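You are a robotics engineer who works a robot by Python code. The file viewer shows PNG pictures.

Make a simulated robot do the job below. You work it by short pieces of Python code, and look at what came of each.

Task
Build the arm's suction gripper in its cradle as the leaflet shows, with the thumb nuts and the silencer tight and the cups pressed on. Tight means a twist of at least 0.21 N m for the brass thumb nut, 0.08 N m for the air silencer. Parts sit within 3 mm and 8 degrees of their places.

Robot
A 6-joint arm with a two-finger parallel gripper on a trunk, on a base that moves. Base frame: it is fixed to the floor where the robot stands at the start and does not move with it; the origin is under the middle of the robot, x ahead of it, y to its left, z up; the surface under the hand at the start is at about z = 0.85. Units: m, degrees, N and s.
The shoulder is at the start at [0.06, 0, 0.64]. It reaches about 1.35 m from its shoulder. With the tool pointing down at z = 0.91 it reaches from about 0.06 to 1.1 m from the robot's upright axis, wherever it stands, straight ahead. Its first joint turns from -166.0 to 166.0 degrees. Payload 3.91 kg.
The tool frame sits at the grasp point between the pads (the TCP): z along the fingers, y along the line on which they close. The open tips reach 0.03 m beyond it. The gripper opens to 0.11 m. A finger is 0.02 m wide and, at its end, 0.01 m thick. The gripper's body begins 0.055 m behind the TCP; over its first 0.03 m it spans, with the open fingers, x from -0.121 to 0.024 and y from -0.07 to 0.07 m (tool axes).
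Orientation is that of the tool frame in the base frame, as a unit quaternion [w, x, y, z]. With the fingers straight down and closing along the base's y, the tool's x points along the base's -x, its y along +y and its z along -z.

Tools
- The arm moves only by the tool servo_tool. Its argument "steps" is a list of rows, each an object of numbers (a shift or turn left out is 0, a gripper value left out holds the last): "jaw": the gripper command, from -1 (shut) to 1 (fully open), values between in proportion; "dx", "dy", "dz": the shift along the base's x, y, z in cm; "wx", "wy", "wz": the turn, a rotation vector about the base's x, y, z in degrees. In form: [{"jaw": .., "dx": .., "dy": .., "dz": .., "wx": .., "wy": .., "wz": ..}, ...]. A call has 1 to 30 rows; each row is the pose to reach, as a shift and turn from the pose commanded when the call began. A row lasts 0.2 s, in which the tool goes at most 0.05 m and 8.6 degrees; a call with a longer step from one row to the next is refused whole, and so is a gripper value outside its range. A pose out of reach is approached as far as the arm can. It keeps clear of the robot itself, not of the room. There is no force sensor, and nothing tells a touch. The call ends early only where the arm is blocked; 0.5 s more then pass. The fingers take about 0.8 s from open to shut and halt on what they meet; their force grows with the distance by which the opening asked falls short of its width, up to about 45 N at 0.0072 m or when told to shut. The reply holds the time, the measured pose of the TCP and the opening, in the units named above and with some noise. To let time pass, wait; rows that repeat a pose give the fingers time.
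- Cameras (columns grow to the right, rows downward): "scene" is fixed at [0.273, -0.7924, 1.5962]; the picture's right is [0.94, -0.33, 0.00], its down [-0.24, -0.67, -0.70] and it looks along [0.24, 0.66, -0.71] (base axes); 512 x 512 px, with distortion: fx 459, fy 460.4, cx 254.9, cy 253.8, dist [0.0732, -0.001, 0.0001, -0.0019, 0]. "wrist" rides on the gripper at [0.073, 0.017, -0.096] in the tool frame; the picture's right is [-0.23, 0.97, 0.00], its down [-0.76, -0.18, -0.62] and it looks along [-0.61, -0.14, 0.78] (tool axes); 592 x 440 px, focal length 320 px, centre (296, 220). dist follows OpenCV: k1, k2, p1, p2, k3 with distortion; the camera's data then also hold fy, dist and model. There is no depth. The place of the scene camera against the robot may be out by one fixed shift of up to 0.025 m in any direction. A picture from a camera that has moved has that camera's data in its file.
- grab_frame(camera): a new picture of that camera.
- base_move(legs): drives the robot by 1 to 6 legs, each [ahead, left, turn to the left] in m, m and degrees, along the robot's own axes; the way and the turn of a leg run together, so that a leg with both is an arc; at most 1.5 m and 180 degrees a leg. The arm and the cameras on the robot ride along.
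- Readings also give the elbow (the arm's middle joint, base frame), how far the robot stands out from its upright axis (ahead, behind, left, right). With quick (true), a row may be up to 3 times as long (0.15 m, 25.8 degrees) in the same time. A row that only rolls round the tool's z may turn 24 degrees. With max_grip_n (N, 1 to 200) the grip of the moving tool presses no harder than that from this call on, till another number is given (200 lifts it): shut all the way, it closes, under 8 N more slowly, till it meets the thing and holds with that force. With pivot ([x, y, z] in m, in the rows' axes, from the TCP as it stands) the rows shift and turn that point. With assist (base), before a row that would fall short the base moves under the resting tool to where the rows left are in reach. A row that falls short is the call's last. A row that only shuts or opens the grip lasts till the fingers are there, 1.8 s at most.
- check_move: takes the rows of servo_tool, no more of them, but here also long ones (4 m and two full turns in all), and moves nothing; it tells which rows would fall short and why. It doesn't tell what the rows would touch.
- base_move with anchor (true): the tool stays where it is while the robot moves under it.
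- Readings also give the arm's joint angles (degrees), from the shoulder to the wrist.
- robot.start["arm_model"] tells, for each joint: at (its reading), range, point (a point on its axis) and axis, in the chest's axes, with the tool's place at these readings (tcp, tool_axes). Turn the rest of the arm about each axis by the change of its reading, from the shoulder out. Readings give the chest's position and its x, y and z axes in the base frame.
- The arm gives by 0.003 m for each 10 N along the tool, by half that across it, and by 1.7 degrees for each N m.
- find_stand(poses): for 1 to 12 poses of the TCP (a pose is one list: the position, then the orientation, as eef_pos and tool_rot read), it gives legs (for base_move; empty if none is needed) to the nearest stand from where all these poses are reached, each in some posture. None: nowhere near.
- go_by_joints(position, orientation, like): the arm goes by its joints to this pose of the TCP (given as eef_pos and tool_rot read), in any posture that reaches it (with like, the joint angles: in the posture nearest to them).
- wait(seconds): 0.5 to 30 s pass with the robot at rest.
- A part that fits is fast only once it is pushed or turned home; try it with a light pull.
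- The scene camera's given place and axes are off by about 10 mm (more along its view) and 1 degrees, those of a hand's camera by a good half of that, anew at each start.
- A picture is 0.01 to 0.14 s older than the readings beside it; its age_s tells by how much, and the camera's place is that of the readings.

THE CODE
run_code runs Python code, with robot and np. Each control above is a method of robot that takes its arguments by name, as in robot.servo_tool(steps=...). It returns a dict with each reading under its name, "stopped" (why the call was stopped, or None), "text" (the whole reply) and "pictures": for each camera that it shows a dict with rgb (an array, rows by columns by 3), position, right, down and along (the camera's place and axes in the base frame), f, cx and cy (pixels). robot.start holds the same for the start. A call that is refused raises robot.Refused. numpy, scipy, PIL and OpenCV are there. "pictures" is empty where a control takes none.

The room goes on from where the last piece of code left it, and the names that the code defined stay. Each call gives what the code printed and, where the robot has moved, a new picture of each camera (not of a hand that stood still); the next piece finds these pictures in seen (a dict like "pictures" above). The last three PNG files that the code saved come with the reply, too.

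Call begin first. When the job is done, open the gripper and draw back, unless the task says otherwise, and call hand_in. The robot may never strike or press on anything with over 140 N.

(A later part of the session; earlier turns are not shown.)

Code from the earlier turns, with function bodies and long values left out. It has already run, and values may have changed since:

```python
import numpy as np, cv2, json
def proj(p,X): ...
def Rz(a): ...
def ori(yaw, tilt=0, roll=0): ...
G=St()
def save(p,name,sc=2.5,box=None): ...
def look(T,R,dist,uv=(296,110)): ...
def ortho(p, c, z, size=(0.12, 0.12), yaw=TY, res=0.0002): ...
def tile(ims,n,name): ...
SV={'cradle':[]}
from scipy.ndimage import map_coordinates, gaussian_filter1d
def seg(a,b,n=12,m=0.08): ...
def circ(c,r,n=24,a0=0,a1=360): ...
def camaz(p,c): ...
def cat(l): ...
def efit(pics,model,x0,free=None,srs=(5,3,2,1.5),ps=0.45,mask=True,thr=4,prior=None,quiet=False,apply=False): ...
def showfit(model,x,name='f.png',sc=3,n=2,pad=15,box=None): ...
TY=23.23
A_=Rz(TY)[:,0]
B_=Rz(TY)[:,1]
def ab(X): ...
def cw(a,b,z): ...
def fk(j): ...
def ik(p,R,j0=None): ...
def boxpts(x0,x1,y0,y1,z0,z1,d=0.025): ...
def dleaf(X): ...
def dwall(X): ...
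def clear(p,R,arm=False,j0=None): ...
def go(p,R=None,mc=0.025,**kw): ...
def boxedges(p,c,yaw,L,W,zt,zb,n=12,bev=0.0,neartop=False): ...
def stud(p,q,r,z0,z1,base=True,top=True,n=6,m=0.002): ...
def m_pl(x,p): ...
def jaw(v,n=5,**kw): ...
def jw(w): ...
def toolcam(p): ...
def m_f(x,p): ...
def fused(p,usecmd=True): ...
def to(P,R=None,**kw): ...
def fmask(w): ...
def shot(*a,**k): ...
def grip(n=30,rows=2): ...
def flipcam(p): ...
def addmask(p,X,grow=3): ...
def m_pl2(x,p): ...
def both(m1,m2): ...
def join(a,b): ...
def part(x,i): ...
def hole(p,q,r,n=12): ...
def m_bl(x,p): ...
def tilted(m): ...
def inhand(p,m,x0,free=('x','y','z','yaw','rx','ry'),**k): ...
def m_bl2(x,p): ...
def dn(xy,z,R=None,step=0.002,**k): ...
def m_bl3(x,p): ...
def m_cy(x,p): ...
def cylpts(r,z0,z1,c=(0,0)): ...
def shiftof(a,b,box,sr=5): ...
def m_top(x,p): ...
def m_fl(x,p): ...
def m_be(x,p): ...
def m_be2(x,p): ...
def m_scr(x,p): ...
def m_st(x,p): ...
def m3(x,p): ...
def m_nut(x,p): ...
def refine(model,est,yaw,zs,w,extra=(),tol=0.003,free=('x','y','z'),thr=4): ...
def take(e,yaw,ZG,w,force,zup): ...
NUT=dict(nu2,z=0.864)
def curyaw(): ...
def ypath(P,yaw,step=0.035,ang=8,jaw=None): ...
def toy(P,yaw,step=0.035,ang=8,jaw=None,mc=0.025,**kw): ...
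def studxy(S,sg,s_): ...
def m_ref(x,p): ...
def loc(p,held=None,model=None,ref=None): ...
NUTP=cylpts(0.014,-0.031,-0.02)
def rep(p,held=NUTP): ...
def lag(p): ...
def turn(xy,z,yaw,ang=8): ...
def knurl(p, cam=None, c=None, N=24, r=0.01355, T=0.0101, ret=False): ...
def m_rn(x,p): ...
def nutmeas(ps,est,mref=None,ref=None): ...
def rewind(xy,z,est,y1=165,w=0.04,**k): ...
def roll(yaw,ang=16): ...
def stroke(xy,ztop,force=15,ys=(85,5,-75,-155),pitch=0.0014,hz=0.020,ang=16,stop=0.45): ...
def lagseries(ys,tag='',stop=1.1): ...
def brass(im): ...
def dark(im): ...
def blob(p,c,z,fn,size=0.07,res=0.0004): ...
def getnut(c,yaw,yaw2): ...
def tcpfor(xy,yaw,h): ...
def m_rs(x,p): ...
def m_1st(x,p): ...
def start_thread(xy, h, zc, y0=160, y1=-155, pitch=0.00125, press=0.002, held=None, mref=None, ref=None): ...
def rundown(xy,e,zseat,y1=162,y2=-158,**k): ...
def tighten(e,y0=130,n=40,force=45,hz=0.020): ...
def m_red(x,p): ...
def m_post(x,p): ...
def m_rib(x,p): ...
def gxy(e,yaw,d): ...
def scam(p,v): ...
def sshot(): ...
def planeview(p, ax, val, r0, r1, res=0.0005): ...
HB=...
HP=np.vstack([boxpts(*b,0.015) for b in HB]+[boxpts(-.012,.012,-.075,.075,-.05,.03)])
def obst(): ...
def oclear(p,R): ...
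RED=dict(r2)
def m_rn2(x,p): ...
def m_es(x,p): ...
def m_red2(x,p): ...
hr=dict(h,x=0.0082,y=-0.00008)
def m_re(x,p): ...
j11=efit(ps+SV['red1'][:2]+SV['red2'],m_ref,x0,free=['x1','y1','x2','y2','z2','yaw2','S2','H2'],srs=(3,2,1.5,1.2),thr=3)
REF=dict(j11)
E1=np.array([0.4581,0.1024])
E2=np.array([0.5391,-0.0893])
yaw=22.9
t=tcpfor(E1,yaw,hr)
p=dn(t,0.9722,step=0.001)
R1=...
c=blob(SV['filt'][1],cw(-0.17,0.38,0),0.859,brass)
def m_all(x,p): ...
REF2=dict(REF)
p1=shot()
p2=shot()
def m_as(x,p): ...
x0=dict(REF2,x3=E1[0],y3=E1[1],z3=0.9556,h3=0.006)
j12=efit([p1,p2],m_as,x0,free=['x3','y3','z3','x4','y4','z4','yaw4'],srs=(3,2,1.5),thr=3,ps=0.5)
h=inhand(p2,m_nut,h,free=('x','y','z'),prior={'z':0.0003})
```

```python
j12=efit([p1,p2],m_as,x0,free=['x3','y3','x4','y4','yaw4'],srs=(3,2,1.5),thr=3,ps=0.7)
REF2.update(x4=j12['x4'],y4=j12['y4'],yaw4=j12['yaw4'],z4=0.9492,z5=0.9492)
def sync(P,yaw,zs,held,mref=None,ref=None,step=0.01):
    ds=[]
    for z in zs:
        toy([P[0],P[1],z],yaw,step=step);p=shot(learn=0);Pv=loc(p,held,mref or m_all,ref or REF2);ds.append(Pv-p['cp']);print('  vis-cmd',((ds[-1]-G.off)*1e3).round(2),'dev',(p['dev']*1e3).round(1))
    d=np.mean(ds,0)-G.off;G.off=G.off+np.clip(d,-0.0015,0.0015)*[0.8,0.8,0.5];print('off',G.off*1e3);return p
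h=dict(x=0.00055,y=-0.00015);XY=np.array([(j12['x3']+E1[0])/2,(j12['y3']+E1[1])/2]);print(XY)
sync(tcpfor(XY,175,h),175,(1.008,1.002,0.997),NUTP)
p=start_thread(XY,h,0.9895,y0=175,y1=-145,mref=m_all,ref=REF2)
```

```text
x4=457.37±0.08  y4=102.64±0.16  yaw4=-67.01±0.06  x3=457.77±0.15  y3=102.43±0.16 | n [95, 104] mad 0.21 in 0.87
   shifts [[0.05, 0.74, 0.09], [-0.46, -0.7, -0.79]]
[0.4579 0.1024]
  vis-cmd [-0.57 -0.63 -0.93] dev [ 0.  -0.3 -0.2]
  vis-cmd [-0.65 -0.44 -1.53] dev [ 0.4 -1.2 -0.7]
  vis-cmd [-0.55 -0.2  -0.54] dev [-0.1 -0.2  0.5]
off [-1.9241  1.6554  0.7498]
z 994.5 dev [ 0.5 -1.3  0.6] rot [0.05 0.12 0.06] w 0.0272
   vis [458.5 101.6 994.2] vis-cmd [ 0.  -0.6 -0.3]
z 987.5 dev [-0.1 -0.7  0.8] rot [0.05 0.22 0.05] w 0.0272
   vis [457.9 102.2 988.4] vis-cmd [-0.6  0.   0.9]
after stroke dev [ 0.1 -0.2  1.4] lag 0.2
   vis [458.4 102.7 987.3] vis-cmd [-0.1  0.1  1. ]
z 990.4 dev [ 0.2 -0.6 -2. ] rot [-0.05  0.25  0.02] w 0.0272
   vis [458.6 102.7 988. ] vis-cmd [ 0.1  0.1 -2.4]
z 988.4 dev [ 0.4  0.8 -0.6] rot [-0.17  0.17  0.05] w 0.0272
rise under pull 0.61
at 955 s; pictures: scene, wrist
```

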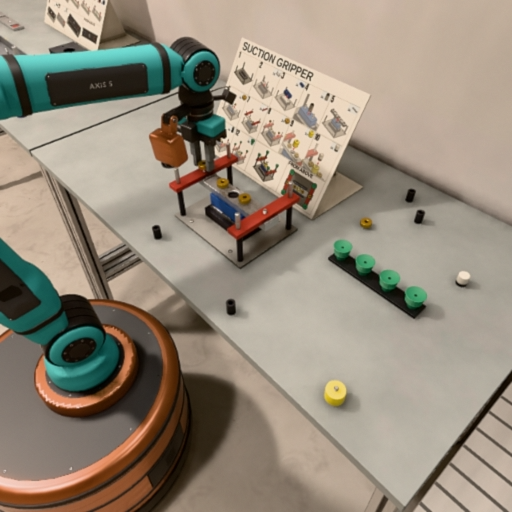

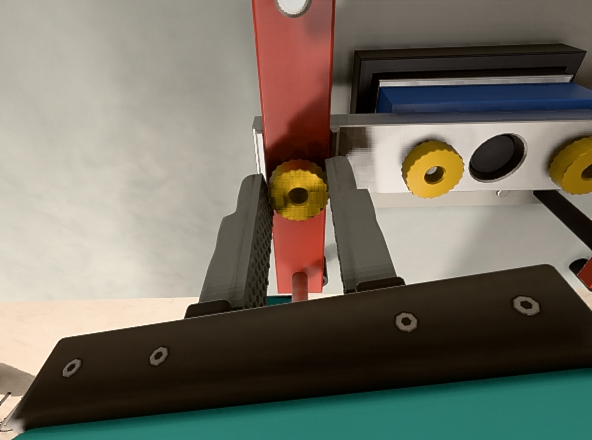

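```python
def rundown(xy,e,zseat,y1=162,y2=-158,**k):
    zp=None
    for i in range(8):
        e=rewind(xy,e['z']+0.0205,e,y1=y1,**k)
        if e['z']<zseat+0.0002 or (zp is not None and zp-e['z']<0.0007): return e
        zp=e['z'];stroke(xy,e['z'],pitch=0.00125,ys=(y1-107,y1-214,y2),ang=14,stop=9);e['z']=max(zseat,e['z']-0.0011)
    return e
e=rundown(XY,dict(NUT,x=XY[0],y=XY[1],z=0.9677),0.9636,y1=176,y2=-145,mref=m_all,ref=REF2)
```

```text
nut 458.15 102.6 top 968.84
grip 0.027 lag 0.0 knurl (1.3, 1.3)
  yaw 69 dev [-0.2  0.5  0.5] lag 0.1 knurl (-4.6, 0.7) w 0.0272
  yaw -38 dev [ 0.4 -0.1  0.2] lag 0.29 knurl (-4.4, 0.5) w 0.027
  yaw -145 dev [ 0.8  0.3 -0.7] lag 0.03 knurl (-3.9, 1.0) w 0.0269
nut 458.3 102.58 top 967.56
grip 0.027 lag -0.06 knurl (0.1, 0.7)
  yaw 69 dev [-0.3  0.2  0.4] lag 0.27 knurl (-4.8, 1.2) w 0.027
  yaw -38 dev [ 0.9 -1.3  0.3] lag 0.02 knurl (3.2, 0.8) w 0.027
  yaw -145 dev [ 0.3 -1.1  0.4] lag 0.19 knurl (6.1, 1.1) w 0.027
nut 458.08 102.55 top 966.44
grip 0.0275 lag 0.14 knurl (-6.5, 1.8)
  yaw 69 dev [-0.1 -0.1 -0.5] lag -0.13 knurl (-0.8, 1.3) w 0.0275
  yaw -38 dev [0.  0.1 0.3] lag -0.07 knurl (1.0, 2.3) w 0.0275
  yaw -145 dev [ 0.6 -0.2  0.1] lag 0.0 knurl (-4.2, 1.0) w 0.0275
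nut 458.02 102.57 top 965.16
grip 0.0269 lag -0.07 knurl (2.9, 1.1)
  yaw 69 dev [1.3 0.3 0.3] lag -0.07 knurl (-0.4, 1.4) w 0.0263
  yaw -38 dev [ 0.  -0.1  1. ] lag 0.25 knurl (7.4, 2.2) w 0.0271
  yaw -145 dev [-0.4 -0.6  0.4] lag 0.11 knurl (6.8, 1.0) w 0.0271
nut 457.27 102.15 top 964.18
grip 0.0269 lag 0.07 knurl (-5.4, 0.5)
  yaw 69 dev [-0.4 -0.  -0.5] lag 0.44 knurl (2.0, 0.8) w 0.0274
  yaw -38 dev [ 0.3 -0.1 -1.3] lag 0.14 knurl (5.2, 1.5) w 0.0268
  yaw -145 dev [-1.3 -0.3 -0.6] lag 0.28 knurl (3.2, 0.9) w 0.0274
nut 457.93 102.52 top 964.92
at 1064 s; pictures: scene, wrist
```

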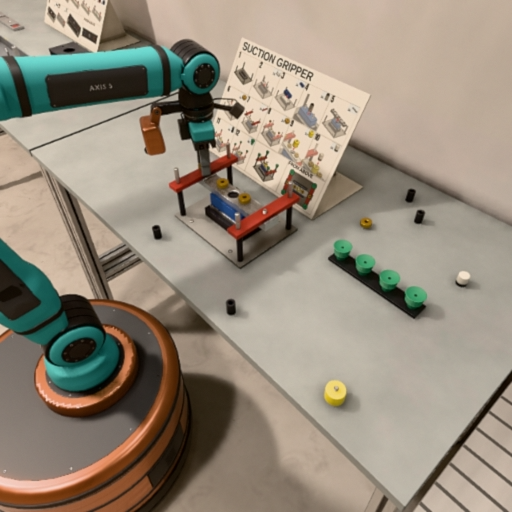

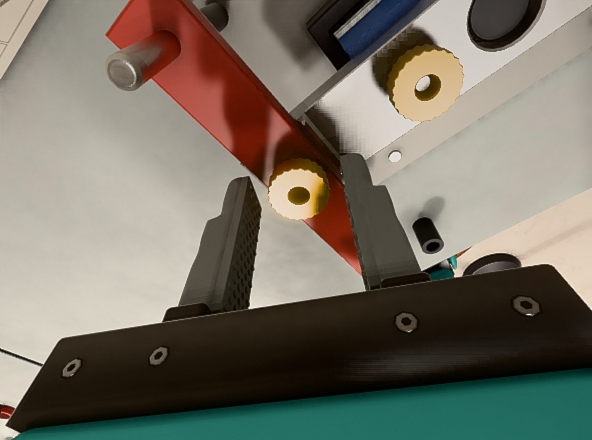

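```python
def knurl(p,cam=None,c=None,N=24,r=0.01355,T=0.0101):
    q=flipcam(p) if cam is None else cam;c=np.array([0,0,-0.020]) if c is None else np.array(c);az=camaz(q,c);Z=0
    for cz,a0,a1 in((c[2]-0.0003,az+120,az+240),(c[2]-T,az-50,az+50)):
        an=np.arange(a0,a1,1.0);rs=np.linspace(r-0.0009,r+0.0009,9)
        X=np.stack([c[0]+rs[:,None]*np.cos(np.radians(an)),c[1]+rs[:,None]*np.sin(np.radians(an)),np.full((9,len(an)),cz)],-1).reshape(-1,3)
        uv=proj(q,X).astype(np.float32).reshape(9,-1,2);v=cv2.remap(p['rgb'].astype(np.float32),uv[...,0],uv[...,1],cv2.INTER_CUBIC)
        yv=((v[...,1]-v[...,2])/(v.sum(2)+10)).mean(0);yv=yv-gaussian_filter1d(yv,8);yv*=np.hanning(len(yv))**.5
        Z+=(yv*np.exp(1j*N*np.radians(an))).sum()
    return round(float(np.degrees(np.angle(Z))/N),1),round(float(abs(Z)),1)
e.update(x=0.4580,y=0.10255,z=0.9644)
L=tighten(e,y0=150,n=52)
```

```text
45N [146: +0.16 k-2.0 w26.4] [142: +0.30 k-1.0 w26.4] [138: +0.36 k-1.1 w26.4] [134: +0.48 k-0.8 w26.3] [130: +0.62 k-0.7 w26.3] [126: +0.32 k-0.2 w26.3] [122: +0.55 k-0.1 w26.3] [118: +0.71 k+0.1 w26.3] [114: +0.41 k+0.3 w26.3] [110: +0.66 k+0.3 w26.4] [106: +0.49 k+0.5 w26.4] [102: +0.73 k+1.2 w26.4] [98: +0.54 k+1.6 w26.4] [94: +0.48 k+1.9 w26.4] [90: +0.78 k+1.9 w26.4] [86: +0.64 k+2.3 w26.4] [82: +0.62 k+2.8 w26.2] [78: +0.50 k+2.9 w26.2] [74: +0.49 k+4.1 w26.2] [70: +0.56 k+4.4 w26.2] [66: +0.62 k+5.5 w26.3] [62: +0.42 k-6.3 w26.5] [58: +0.57 k-2.8 w26.8] [54: +0.58 k+0.3 w26.8] [50: +0.41 k+3.9 w26.8] [46: +0.55 k-6.7 w26.4] [42: +0.44 k-3.2 w26.2] [38: +0.62 k-0.5 w26.1] [34: +0.49 k+3.2 w26.2] [30: +0.62 k+5.8 w26.5] [26: +0.55 k-5.6 w26.7] [22: +0.49 k-1.7 w26.9] [18: +0.47 k+1.5 w26.9] [14: +0.51 k+6.1 w26.6] [10: +0.39 k-5.8 w26.6] [6: +0.31 k-2.0 w26.2] [2: +0.65 k+1.0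 w26.2] [-2: +0.67 k+5.4 w26.5] [-6: +0.66 k+7.5 w26.5] [-10: +0.36 k-4.6 w26.6] [-14: +0.58 k-1.8 w27.1] [-18: +0.48 k+2.4 w27.1] [-22: +0.41 k+5.9 w26.7] [-26: +0.24 k-4.7 w26.3] [-30: +0.67 k-1.7 w26.3] [-34: +0.46 k+2.0 w26.3] [-38: +1.06 k+4.4 w26.3] [-42: +0.59 k-7.0 w26.3] [-46: +0.52 k-3.9 w26.4] [-50: +0.72 k-0.3 w26.7] [-54: +0.40 k+3.1 w26.7] [-58: +0.43 k+6.9 w26.6]
   mean lag 0.53 sd 0.15
nut advance per step [ 3.   4.1  3.7  3.9  3.5  3.9  3.8  3.8  4.   3.8  3.3  3.6  3.7  4.   3.6  3.5  3.9  2.8  3.7  2.9  0.8  0.5  0.9  0.4 -0.4  0.5  1.3  0.3  1.4  0.4  0.1  0.8 -0.6  0.9  0.2  1.  -0.4  1.9  1.1
  1.2 -0.2  0.5 -0.4  1.   0.3  1.6  0.4  0.9  0.4  0.6  0.2]
top lags [0.65, 0.66, 0.67, 0.67, 0.72, 1.06]
at 1132 s; pictures: scene, wrist
```

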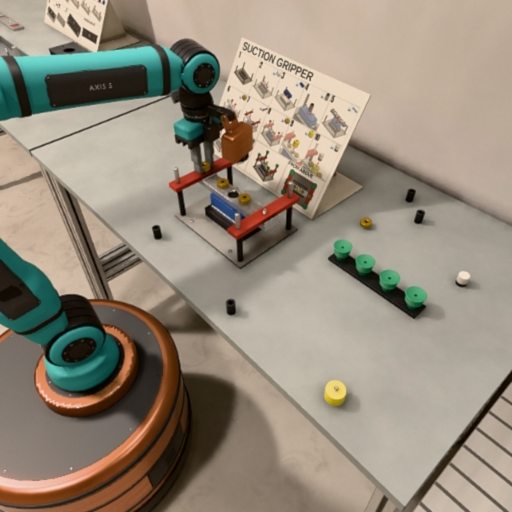

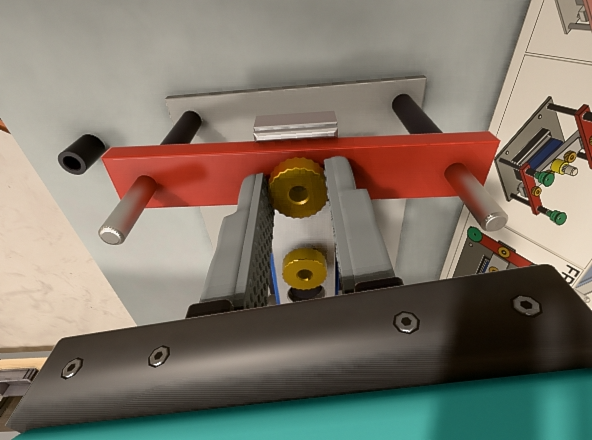

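```python
N3=dict(e)
jaw(jw(0.04),3)
L5=lagseries(np.arange(-62,-86,-4),'open')
to([e['x'],e['y'],1.05],step=0.02)
G.extra.append(cylpts(0.014,0.96,0.965,E1))
cC=blob(SV['plate'][0],cw(0.217,-0.217,0),0.859,brass);print(ab(cC))
for y in(-110,-90,-67,-45,-20,0,23): print(y,clear([cC[0],cC[1],0.884],ori(y),True),oclear([cC[0],cC[1],0.884],ori(y)).min())
```

```text
open [-62: +0.15 k-3.5 w40.4] [-66: +0.28 k+1.5 w40.4] [-70: +0.12 k+3.4 w40.4] [-74: -0.05 k-6.9 w40.4] [-78: +0.18 k-2.8 w40.4] [-82: -0.23 k+1.5 w40.4]
   mean lag 0.07 sd 0.17
[ 0.2191 -0.2172]
-110 (np.float64(0.028), np.float64(0.04), array([  8.,  15.,   0.,  92.,   0.,  73., 102.]), np.float64(0.0)) 99.1
-90 (np.float64(0.017), np.float64(0.04), array([ 8., 15.,  0., 92.,  0., 73., 82.]), np.float64(0.0)) 96.0
-67 (np.float64(0.0), np.float64(0.04), array([ 8., 15.,  0., 92.,  0., 73., 59.]), np.float64(0.0)) 97.7
-45 (np.float64(0.001), np.float64(0.04), array([ 8., 15.,  0., 92.,  0., 73., 37.]), np.float64(0.0)) 89.5
-20 (np.float64(0.027), np.float64(0.04), array([ 8., 15.,  0., 92.,  0., 73., 12.]), np.float64(0.0)) 63.0
0 (np.float64(0.033), np.float64(0.04), array([ 8., 15.,  0., 92.,  0., 73., -8.]), np.float64(0.0)) 57.9
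23 (np.float64(0.029), np.float64(0.04), array([  8.,  15.,   0.,  92.,   0.,  73., -31.]), np.float64(0.0)) 68.8
at 1142 s; pictures: scene, wrist
```

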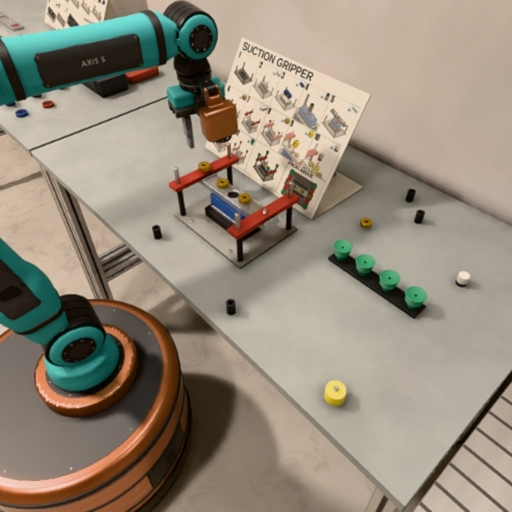

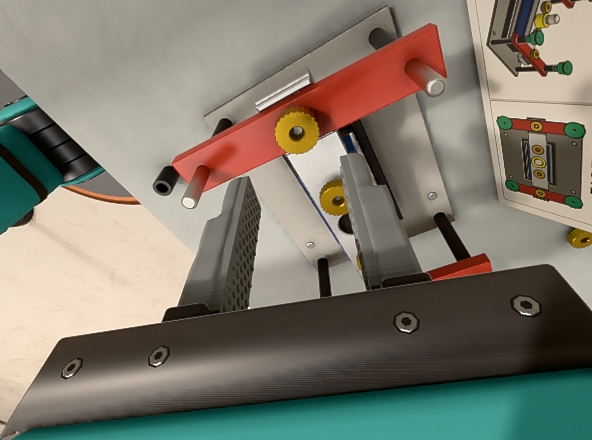

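```python
toy(cw(0,-0.24,1.05),5)
toy([cC[0],cC[1],1.03],5)
h,pn=getnut(cC,5,5);showfit(tilted(m_nut),h,sc=6)
```

```text
Traceback (most recent call last):
  File "code90", line 4, in <module>
    h,pn=getnut(cC,5,5);showfit(tilted(m_nut),h,sc=6)
         ~~~~~~^^^^^^^^
  File "code63", line 13, in getnut
    toy([c[0],c[1],0.96],yaw2,jaw=jw(0.06));p=shot();c=blob(p,c,0.859,brass)
    ~~~^^^^^^^^^^^^^^^^^^^^^^^^^^^^^^^^^^^^
  File "code53", line 13, in toy
    c,ca,j,e=clear(a,b,True,j);assert c>mc and ca>0.01 and abs(j[6])<171 and e<0.01,(a,c,ca,j,e)
                                      ^^^^^^^^^^^^^^^^^^^^^^^^^^^^^^^^^^^^^^^^^^^^^
AssertionError: (array([ 0.7866, -0.109 ,  0.9944]), np.float64(0.025), np.float64(0.078), array([  9.,  13.,   0.,  82.,   0.,  85., -14.]), np.float64(0.0))
at 1148 s; pictures: scene, wrist
```

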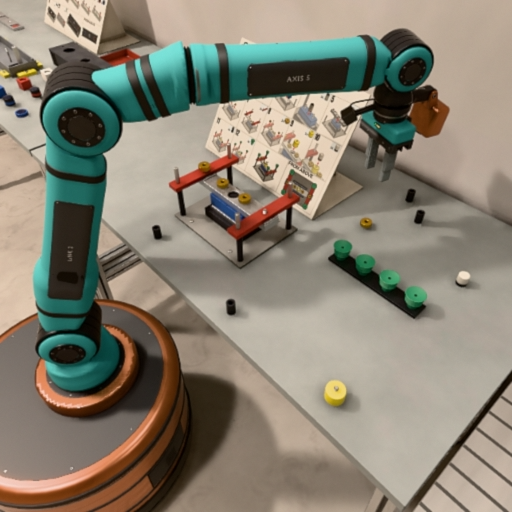

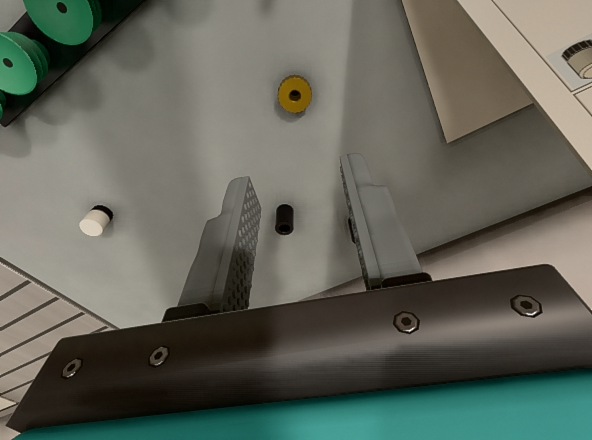

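```python
HP0=np.vstack([boxpts(*b,0.015) for b in HB])
def setw(w):
    global HP;HP=np.vstack([HP0,boxpts(-.012,.012,-w/2-.02,w/2+.02,-.05,.03)])
setw(0.062)
h,pn=getnut(cC,5,5);showfit(tilted(m_nut),h,sc=6)
```

```text
x=785.86±0.05  y=-108.24±0.05 | n [79] mad 0.20 in 0.94
x=785.75±0.27  y=-108.15±0.26 | n [79, 79, 79] mad 0.20 in 0.96
   shifts [[-0.19, -0.31, -0.04], [0.22, 0.24, -0.23], [-0.03, 0.07, -0.19]]
width 0.0265
x=0.43±0.16  y=-0.16±0.06  z=-19.52±0.25 | n [63] mad 0.21 in 0.94
at 1159 s; pictures: scene, wrist, f.png
```

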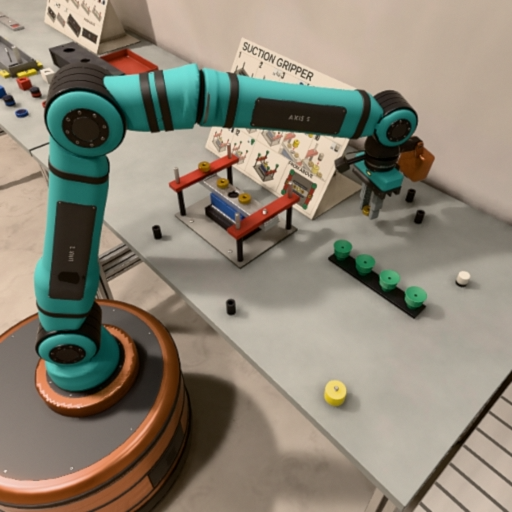

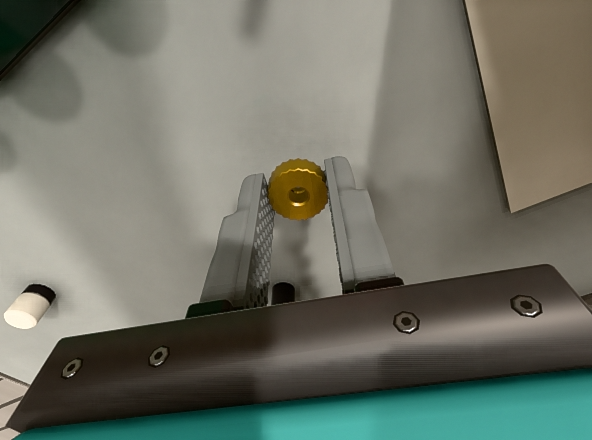

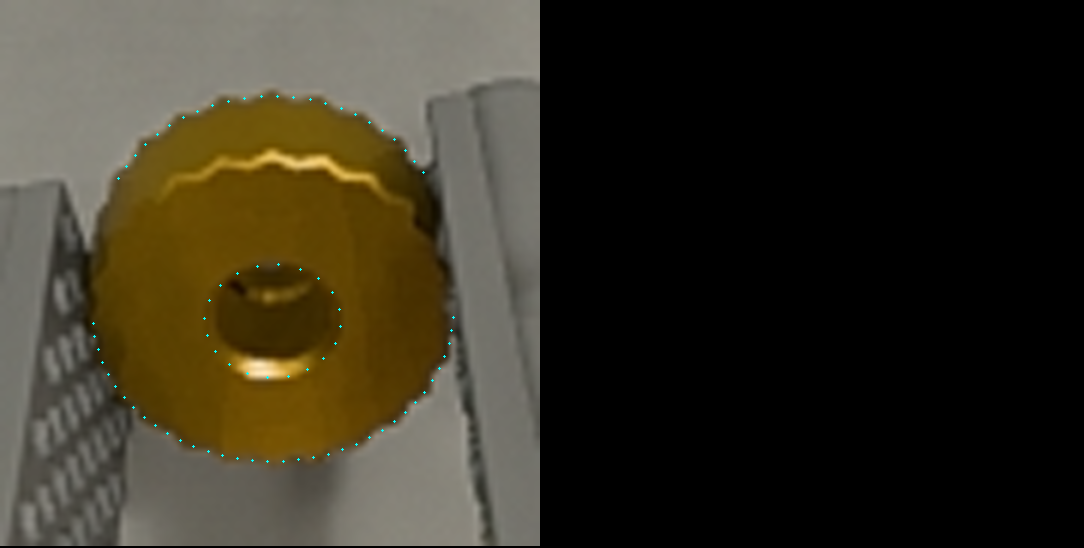

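```python
h=dict(x=0.0005,y=-0.00015)
toy(cw(0.21,-0.24,1.05),5,step=0.025);toy(cw(0,-0.22,1.05),5);toy([*E2,1.05],23)
to([*(E2-0.01*A_[:2]),1.035]);p1=shot()
toy([*E2,1.04],113);to([*(E2-0.01*B_[:2]),1.035]);p2=shot()
for q in(p1,p2): addmask(q,NUTP,2)
x0=dict(REF2,x3=E2[0],y3=E2[1],z3=0.9556,h3=0.006)
j13=efit([p1,p2],m_as,x0,free=['x3','y3','x5','y5','yaw5','x2','y2','yaw2'],srs=(3,2,1.5),thr=3,ps=0.5);showfit(m_as,j13,sc=2,box=(100,0,500,300));print(E2,G.off)
```

```text
x2=498.10±0.22  y2=6.79±0.23  yaw2=22.58±0.12  x5=539.06±0.22  y5=-88.85±0.23  yaw5=-67.48±0.03  x3=540.37±0.24  y3=-89.16±0.25 | n [128, 120] mad 0.23 in 0.82
   shifts [[0.28, -0.11, 0.05], [0.28, -0.13, 0.55]]
[ 0.5391 -0.0893] [-0.0015  0.0015  0.0007]
at 1171 s; pictures: scene, wrist, f.png
```

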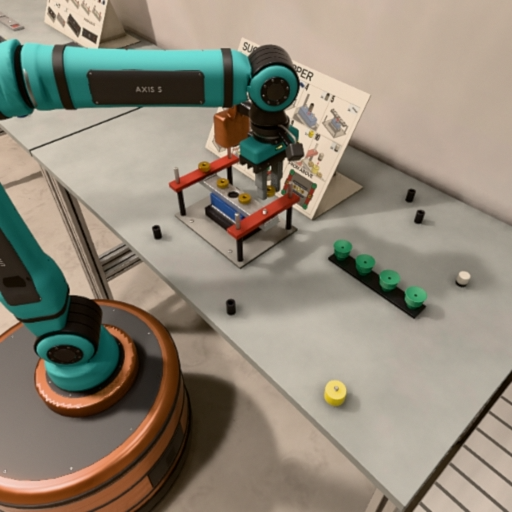

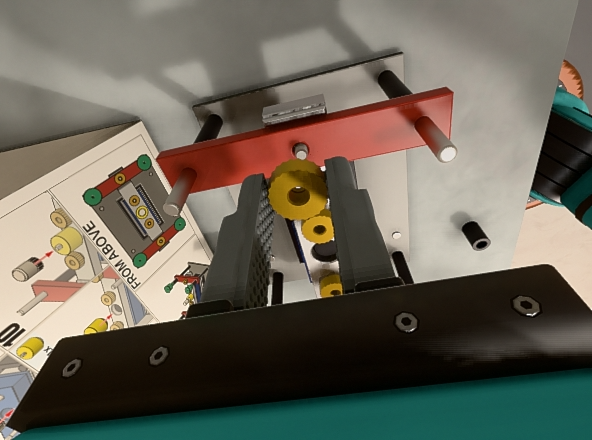

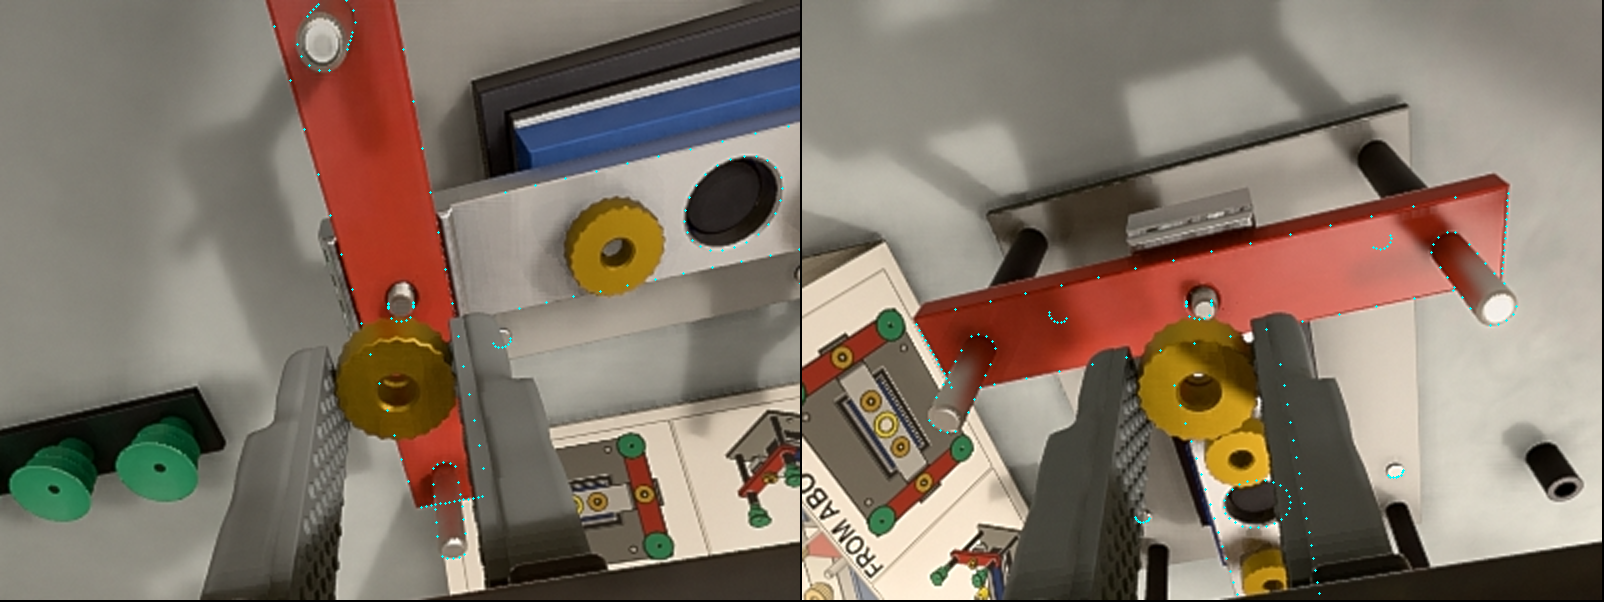

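```python
f=G.fit
tile([ortho(q,E2,z,(0.024,0.024),yaw=0,res=0.00006) for z in(0.957,0.9492) for q in f],4,'o.png')
def m_tc(x,p): return [circ([x['x'],x['y'],x['z']],x['r'],20)]
tc=efit(f,m_tc,dict(x=0.5388,y=-0.0892,z=0.957,r=0.0029),ps=0.1,srs=(1.5,1.2),thr=2);showfit(m_tc,tc,sc=10,pad=10)
```

```text
x=538.76±0.14  y=-89.32±0.19  z=957.38±0.74  r=3.06±0.24 | n [8, 8] mad 0.11 in 0.88
   shifts [[-0.01, -0.02, -0.01], [0.01, 0.02, 0.01]]
at 1171 s; pictures: o.png, f.png
```

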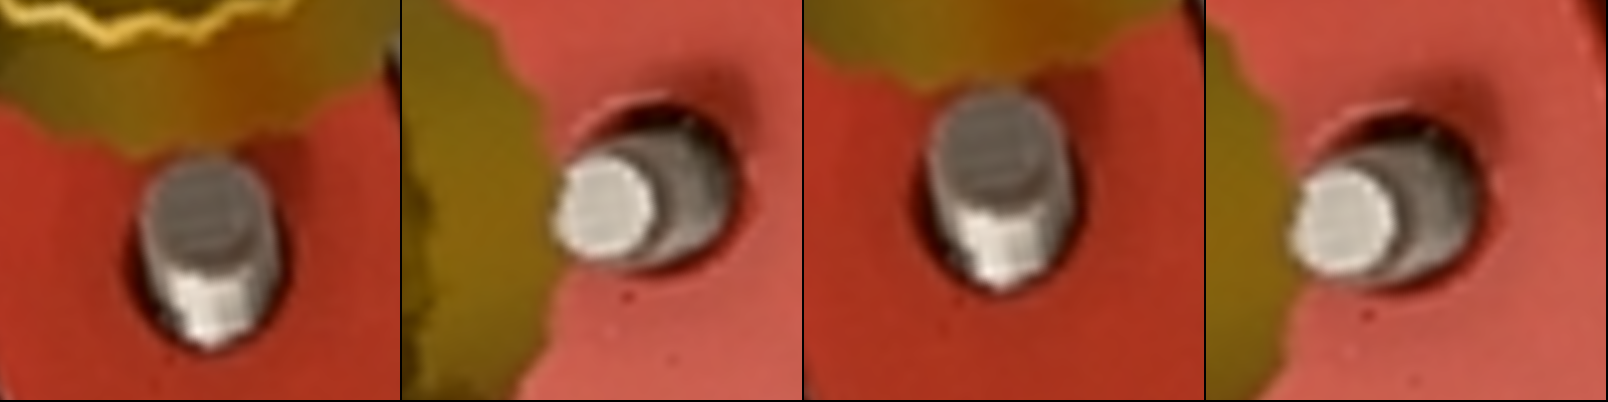

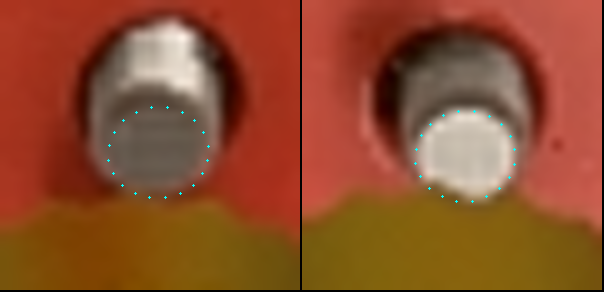

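```python
for k in('x5','y5','yaw5','x2','y2','yaw2'): REF2[k]=j13[k]
XY=np.array([0.53875,-0.0894])
toy([*XY,1.02],155)
sync(tcpfor(XY,155,h),155,(1.008,1.002,0.997),NUTP)
p=start_thread(XY,h,0.9888,y0=155,y1=-165,mref=m_all,ref=REF2)
assert p['dev'][2]<0.0012
```

```text
vis-cmd [ 0.53  0.27 -0.11] dev [ 0.  -0.1 -0.5]
  vis-cmd [ 0.65  0.39 -0.09] dev [ 0.9  0.4 -0. ]
  vis-cmd [ 0.86  0.61 -0.69] dev [ 0.6  0.5 -1.1]
off [-0.911   1.8892  0.5917]
z 993.8 dev [-0.5  0.   0.5] rot [ 0.04  0.21 -0.25] w 0.0265
   vis [538.7 -89.6 993.9] vis-cmd [-0.4  0.1  0.1]
z 986.8 dev [-0.  -0.1  1.9] rot [ 0.04  0.27 -0.24] w 0.0269
   vis [539.2 -89.4 988.3] vis-cmd [0.1 0.3 1.5]
after stroke dev [-0.2  0.1  0.3] lag 0.11
   vis [538.6 -89.2 987.1] vis-cmd [-0.7  0.2  1.4]
z 989.7 dev [-0.2  0.1 -3.6] rot [-0.11  0.14  0.08] w 0.0269
   vis [538.7 -89.2 987.1] vis-cmd [-0.6  0.2 -2.6]
z 987.7 dev [ 0.  -0.4 -0.8] rot [-0.11  0.19  0.05] w 0.0269
rise under pull 0.01
at 1193 s; pictures: scene, wrist
```

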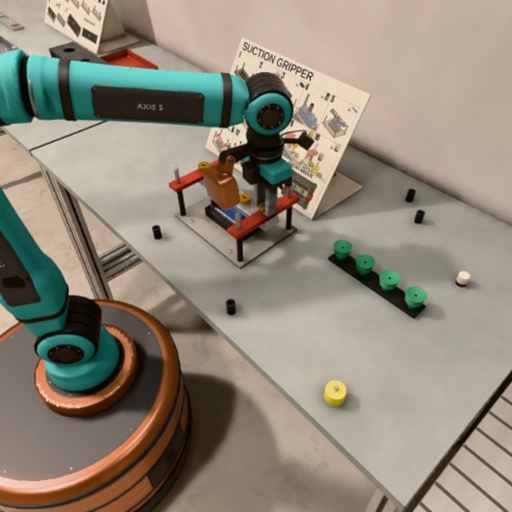

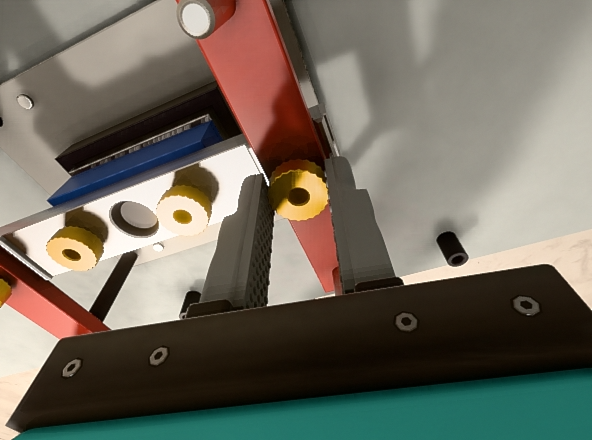

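```python
e=rundown(XY,dict(NUT,x=XY[0],y=XY[1],z=0.9679),0.9642,y1=155,y2=-165,mref=m_all,ref=REF2)
```

```text
nut 538.68 -89.25 top 968.22
grip 0.0271 lag -0.23 knurl (-3.1, 0.6)
  yaw 48 dev [ 0.7  0.6 -0. ] lag 0.05 knurl (-4.0, 0.7) w 0.0271
  yaw -59 dev [ 0.6 -0.7  0.9] lag 0.23 knurl (-3.8, 0.7) w 0.0271
  yaw -165 dev [-0.8 -0.9  1.3] lag -0.11 knurl (-3.0, 0.7) w 0.0271
nut 538.66 -89.24 top 967.16
grip 0.0271 lag -0.13 knurl (6.5, 1.8)
  yaw 48 dev [ 0.3  0.1 -0.2] lag -0.06 knurl (6.9, 1.2) w 0.0271
  yaw -59 dev [ 0.4 -0.3 -0.7] lag 0.21 knurl (6.6, 1.5) w 0.0271
  yaw -165 dev [0.5 0.5 0.3] lag -0.01 knurl (7.0, 0.7) w 0.0271
nut 538.79 -89.14 top 965.96
grip 0.0268 lag -0.04 knurl (2.1, 1.4)
  yaw 48 dev [ 0.9 -0.1 -0.1] lag -0.1 knurl (1.4, 0.9) w 0.0268
  yaw -59 dev [-0.  -0.6 -0.1] lag -0.13 knurl (1.6, 1.2) w 0.0268
  yaw -165 dev [-0.8 -0.2 -0.1] lag -0.35 knurl (2.6, 0.6) w 0.0268
nut 538.53 -89.28 top 965.07
grip 0.0272 lag -0.14 knurl (-3.0, 1.6)
  yaw 48 dev [-0.1 -0.1 -0.3] lag 0.07 knurl (-3.8, 1.1) w 0.0272
  yaw -59 dev [-0.4 -0.8  0.6] lag 0.16 knurl (3.1, 1.3) w 0.0267
  yaw -165 dev [-0.9 -0.6  0.4] lag 0.34 knurl (-0.9, 0.4) w 0.0274
nut 538.4 -89.38 top 964.71
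at 1281 s; pictures: scene, wrist
```

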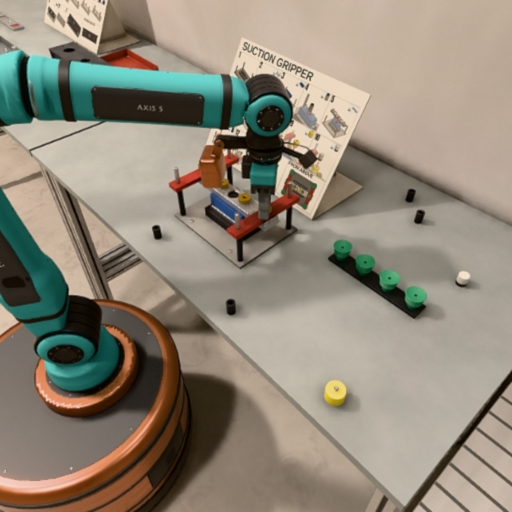

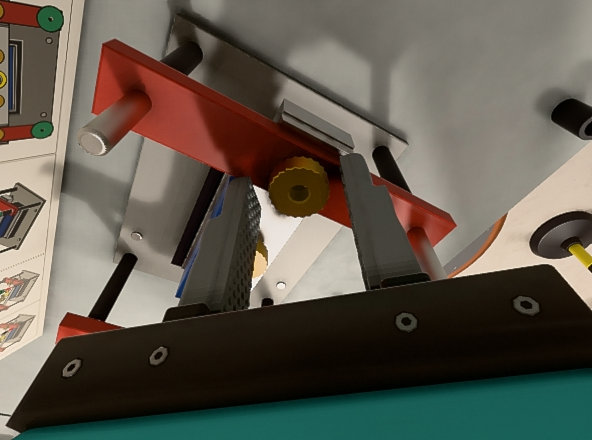

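```python
e.update(x=0.53855,y=-0.0893,z=0.9644)
L=tighten(e,y0=140,n=52)
jaw(jw(0.04),3)
L5=lagseries(np.arange(-72,-96,-4),'open')
N4=dict(e);G.extra.append(cylpts(0.014,0.96,0.965,E2))
```

```text
45N [136: +0.28 k-6.1 w26.6] [132: +0.49 k-6.2 w26.6] [128: +0.41 k-6.0 w26.6] [124: +0.54 k-6.1 w26.6] [120: +0.62 k-5.6 w26.6] [116: +0.26 k-6.4 w26.6] [112: +0.53 k-6.5 w26.6] [108: +0.65 k-6.3 w26.6] [104: +0.35 k-6.4 w26.6] [100: +0.57 k-6.7 w26.6] [96: +0.38 k-6.1 w26.6] [92: +0.57 k-6.4 w26.6] [88: +0.46 k-6.3 w26.6] [84: +0.68 k-5.4 w26.6] [80: +0.66 k-2.8 w26.7] [76: +0.57 k+0.2 w26.7] [72: +0.58 k+3.4 w26.8] [68: +0.60 k-6.7 w26.7] [64: +0.57 k-3.3 w26.6] [60: +0.68 k-1.2 w26.3] [56: +0.55 k+1.2 w26.4] [52: +0.45 k+2.5 w26.4] [48: +0.70 k+3.6 w26.4] [44: +0.68 k+3.8 w26.4] [40: +0.65 k+4.1 w26.4] [36: +0.66 k+4.3 w26.4] [32: +0.63 k+6.9 w26.6] [28: +0.58 k-4.4 w26.7] [24: +0.44 k-0.8 w26.5] [20: +0.71 k+2.7 w26.5] [16: +0.22 k+5.8 w26.6] [12: +0.12 k-4.7 w26.4] [8: +0.29 k-1.2 w26.2] [4: +0.54 k+0.1 w26.2] [0: +0.72 k+3.3 w26.2] [-4: +0.68 k+7.4 w26.3] [-8: +0.54 k-4.2 w26.4] [-12: +0.85 k-2.3 w26.9] [-16: +0.76 k+1.4 w26.9] [-20: +0.45 k+5.8 w26.7] [-24: +0.35 k-4.9 w26.2] [-28: +0.51 k-1.1 w26.0] [-32: +0.84 k+1.6 w26.1] [-36: +0.79 k+5.1 w26.2] [-40: +0.68 k-7.4 w26.7] [-44: +0.46 k-4.2 w26.8] [-48: +0.94 k-0.6 w26.6] [-52: +0.43 k+3.3 w26.8] [-56: +0.46 k+7.2 w26.7] [-60: +0.38 k-4.0 w26.3] [-64: +0.66 k-0.4 w26.2] [-68: +0.57 k+2.6 w26.3]
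   mean lag 0.55 sd 0.16
nut advance per step [ 4.1  3.8  4.1  3.5  4.8  4.1  3.8  4.1  4.3  3.4  4.3  3.9  3.1  1.4  1.   0.8 -0.9  0.6  1.9  1.6  2.7  2.9  3.8  3.7  3.8  1.4  0.3  0.4  0.5  0.9 -0.5  0.5  2.7  0.8 -0.1  0.6  2.1  0.3 -0.4
 -0.3  0.2  1.3  0.5  1.5  0.8  0.4  0.1  0.1  0.2  0.4  1. ]
top lags [0.68, 0.76, 0.79, 0.84, 0.85, 0.94]
open [-72: +0.19 k+6.8 w40.3] [-76: +0.10 k-4.1 w40.3] [-80: -0.02 k-0.5 w40.3] [-84: +0.15 k+4.0 w40.3] [-88: -0.13 k+2.1 w40.3] [-92: +0.00 k-3.3 w40.3]
   mean lag 0.05 sd 0.11
at 1356 s; pictures: scene, wrist
```

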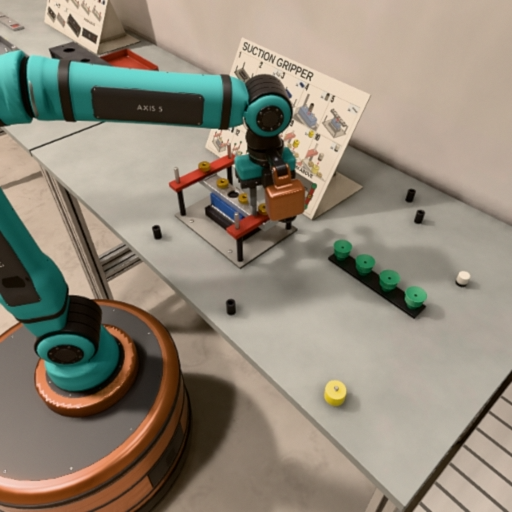

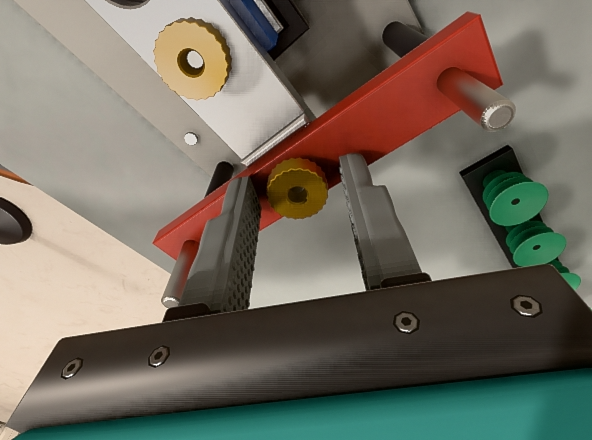

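```python
setw(0.11)
to([e['x'],e['y'],1.05],step=0.02);toy(cw(-0.12,-0.3,1.05),-67,jaw=1)
SV['yel']=[]
cY=cw(-0.166,-0.46,0.875)
for y,d in((-67,0.2),(23,0.2),(23,0.17)):
    R=ori(y);toy(look(cY,R,d,(305,115)),y);SV['yel'].append(shot())
# low angle view
toy(cw(-0.13,-0.33,0.99),-67)
R=ori(-67,50);P=look(cw(-0.166,-0.46,0.865),R,0.2,(300,190));print(P,clear(P,R,True),oclear(P,R))
tile([cv2.resize(p['rgb'][50:190,235:375],None,fx=3.7,fy=3.7,interpolation=cv2.INTER_CUBIC) for p in SV['yel']],3,'m.png')
tile([ortho(p,cY,0.888,(0.08,0.08),res=0.00016,yaw=TY) for p in SV['yel']],3,'o.png')
```

```text
[ 0.5039 -0.4095  0.886 ] (np.float64(0.276), np.float64(0.289), array([ 35.,  -8.,   0., 126., -57.,  29.,  76.]), np.float64(0.0)) [159.7 112.3 233.6 284.3 180.  113.  120.5  49. ]
at 1371 s; pictures: scene, wrist, m.png, o.png
```

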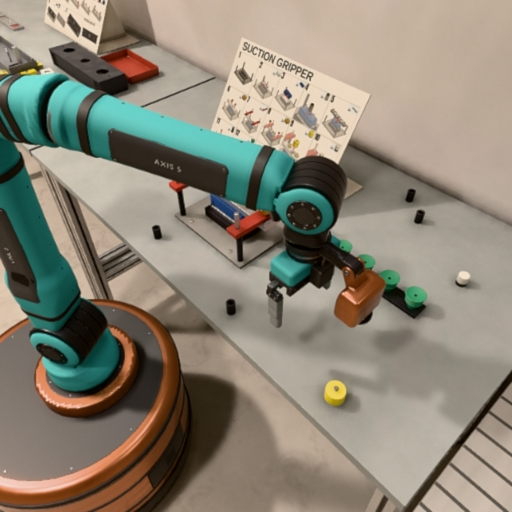

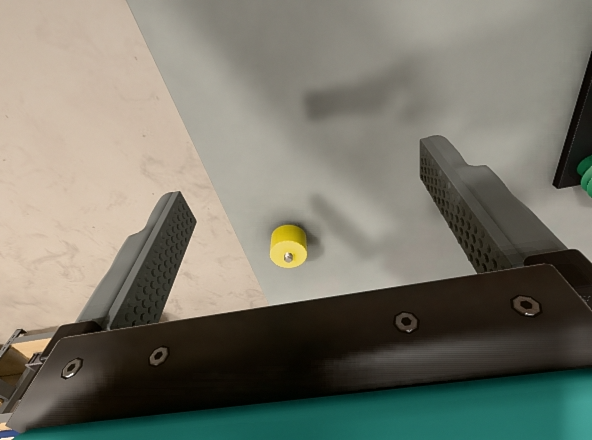

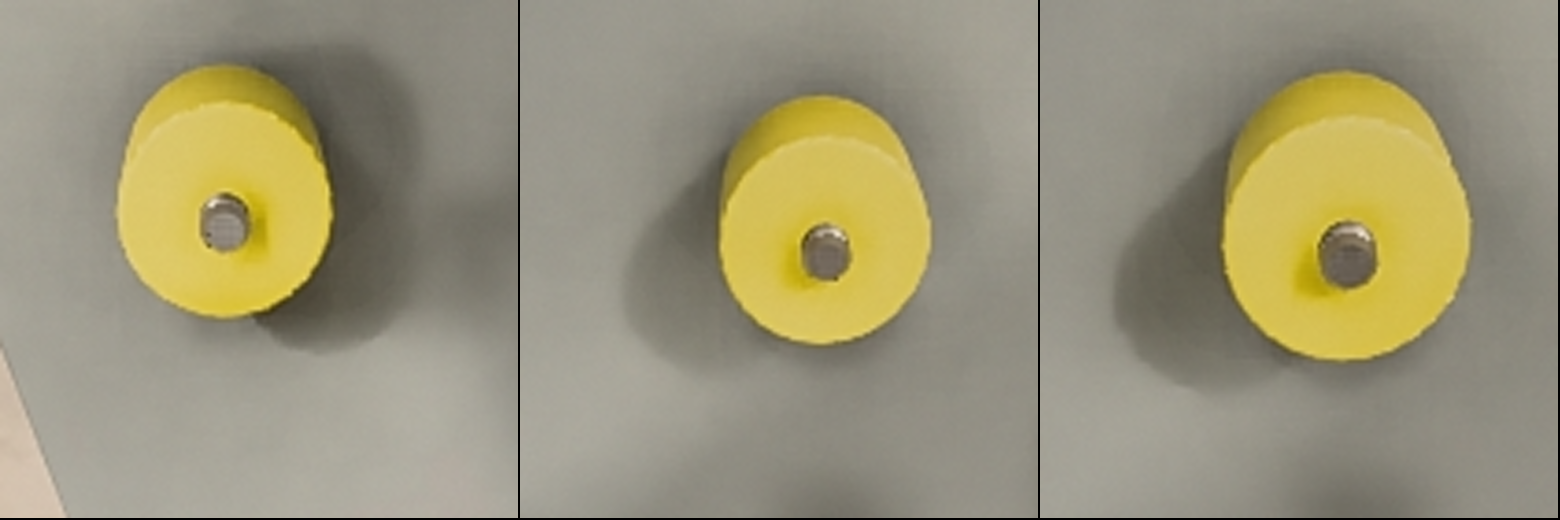

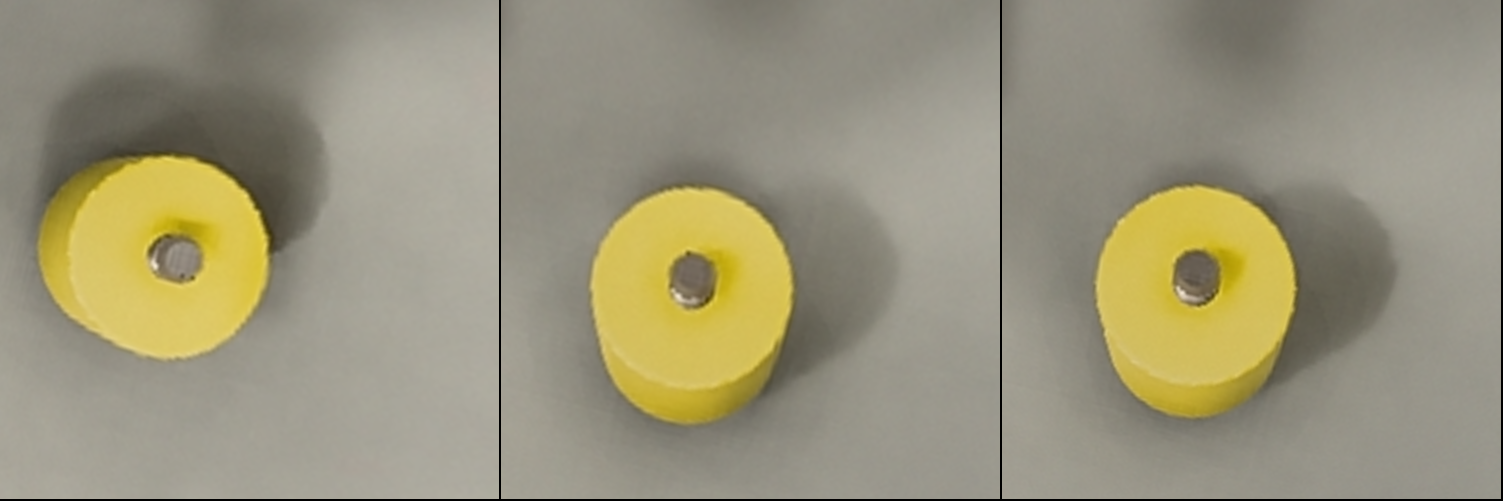

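```python
c=cw(-0.166-0.0015,-0.46+0.009,0)
ye=efit(SV['yel'],m_cy,dict(x=c[0],y=c[1],z=0.879,T=0.023,r=0.0168),srs=(5,3,2,1.5));showfit(m_cy,ye,sc=5,n=3)
R=ori(-67,35);P=look([ye['x'],ye['y'],0.86],R,0.24,(300,225));print(P,clear(P,R,True),oclear(P,R).min(),(P+HP@R.T)[:,2].min())
if oclear(P,R).min()>20 and (P+HP@R.T)[:,2].min()>0.885:
    go([*P[:2],0.99],R);go(P,R,step=0.015);pl=shot();save(pl,'w.png',7,(240,165,360,265));go([*P[:2],0.99],R);go([*P[:2],0.99],ori(-67))
```

```text
x=522.04±0.36  y=-474.64±0.27  z=876.71±1.01  T=22.42±0.41  r=17.13±0.10 | n [38, 38, 38] mad 0.07 in 1.00
   shifts [[0.26, -0.14, 0.03], [0.12, -0.04, 0.01], [-0.38, 0.18, -0.04]]
[ 0.4927 -0.3645  0.8906] (np.float64(0.276), np.float64(0.3), array([ 33., -10.,   0., 123., -29.,  40.,  52.]), np.float64(0.0)) 61.7 0.8591561736376683
at 1371 s; pictures: f.png
```

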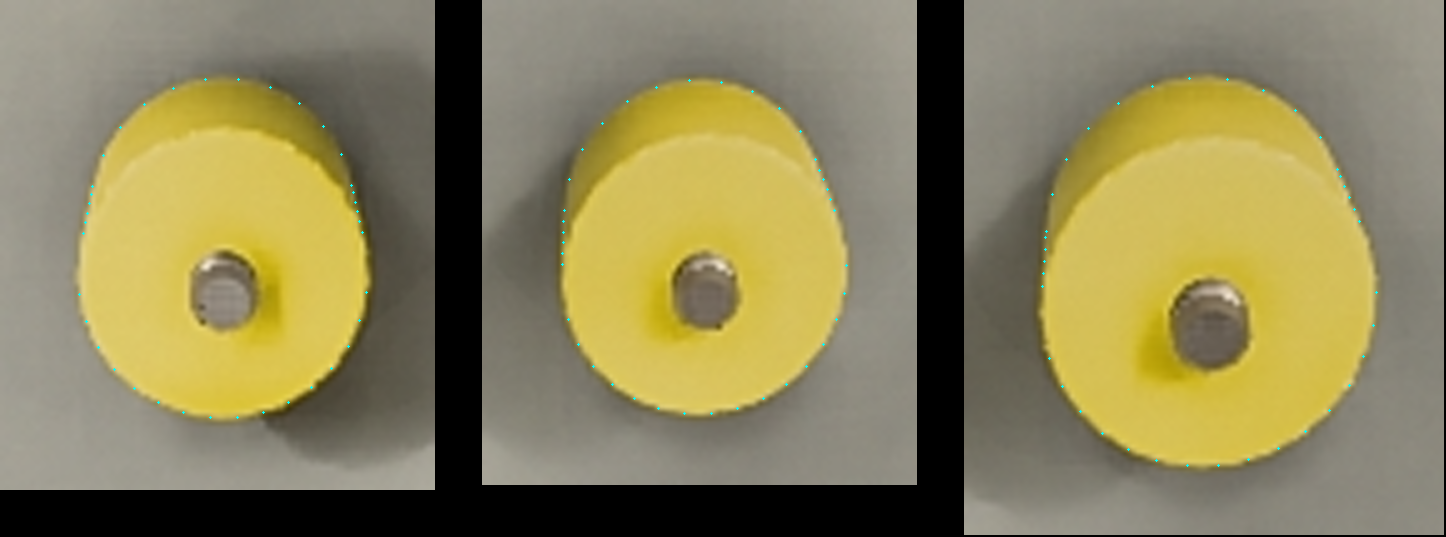

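```python
toy([ye['x'],ye['y'],0.97],-67,jaw=jw(0.06));setw(0.062)
y2,ps=refine(m_cy,ye,-67,(0.94,0.92),0.06,extra=SV['yel'],free=('x','y','z','r','T'))
ye=efit(ps,m_cy,y2,free=['x','y'],srs=(3,2,1.5))
ZG=0.8895
p=take(ye,-67,ZG,0.05,40,0.93)
h=inhand(p,m_cy,dict(ye,x=0,y=0,z=ye['z']-ZG,yaw=0),free=('x','y','z','ry'),prior={'z':0.0004});showfit(tilted(m_cy),h,sc=6);pn=p
```

```text
x=522.11±0.24  y=-474.70±0.24  z=877.21±0.65  T=22.62±0.26  r=17.09±0.07 | n [38, 38, 38, 38, 38] mad 0.08 in 1.00
   shifts [[-0.23, 0.42, -0.18], [-0.21, -0.2, -0.14], [0.35, -0.31, 0.11], [0.3, -0.06, 0.12], [-0.21, 0.15, 0.1]]
x=522.34±0.32  y=-474.83±0.33 | n [38, 38] mad 0.11 in 1.00
   shifts [[-0.01, 0.31, -0.15], [0.01, -0.31, -0.12]]
width 0.0324
ry=1.57±1.54  x=0.32±0.49  y=-0.20±0.09  z=-12.06±0.25 | n [21] mad 0.11 in 1.00
at 1381 s; pictures: scene, wrist, f.png
```

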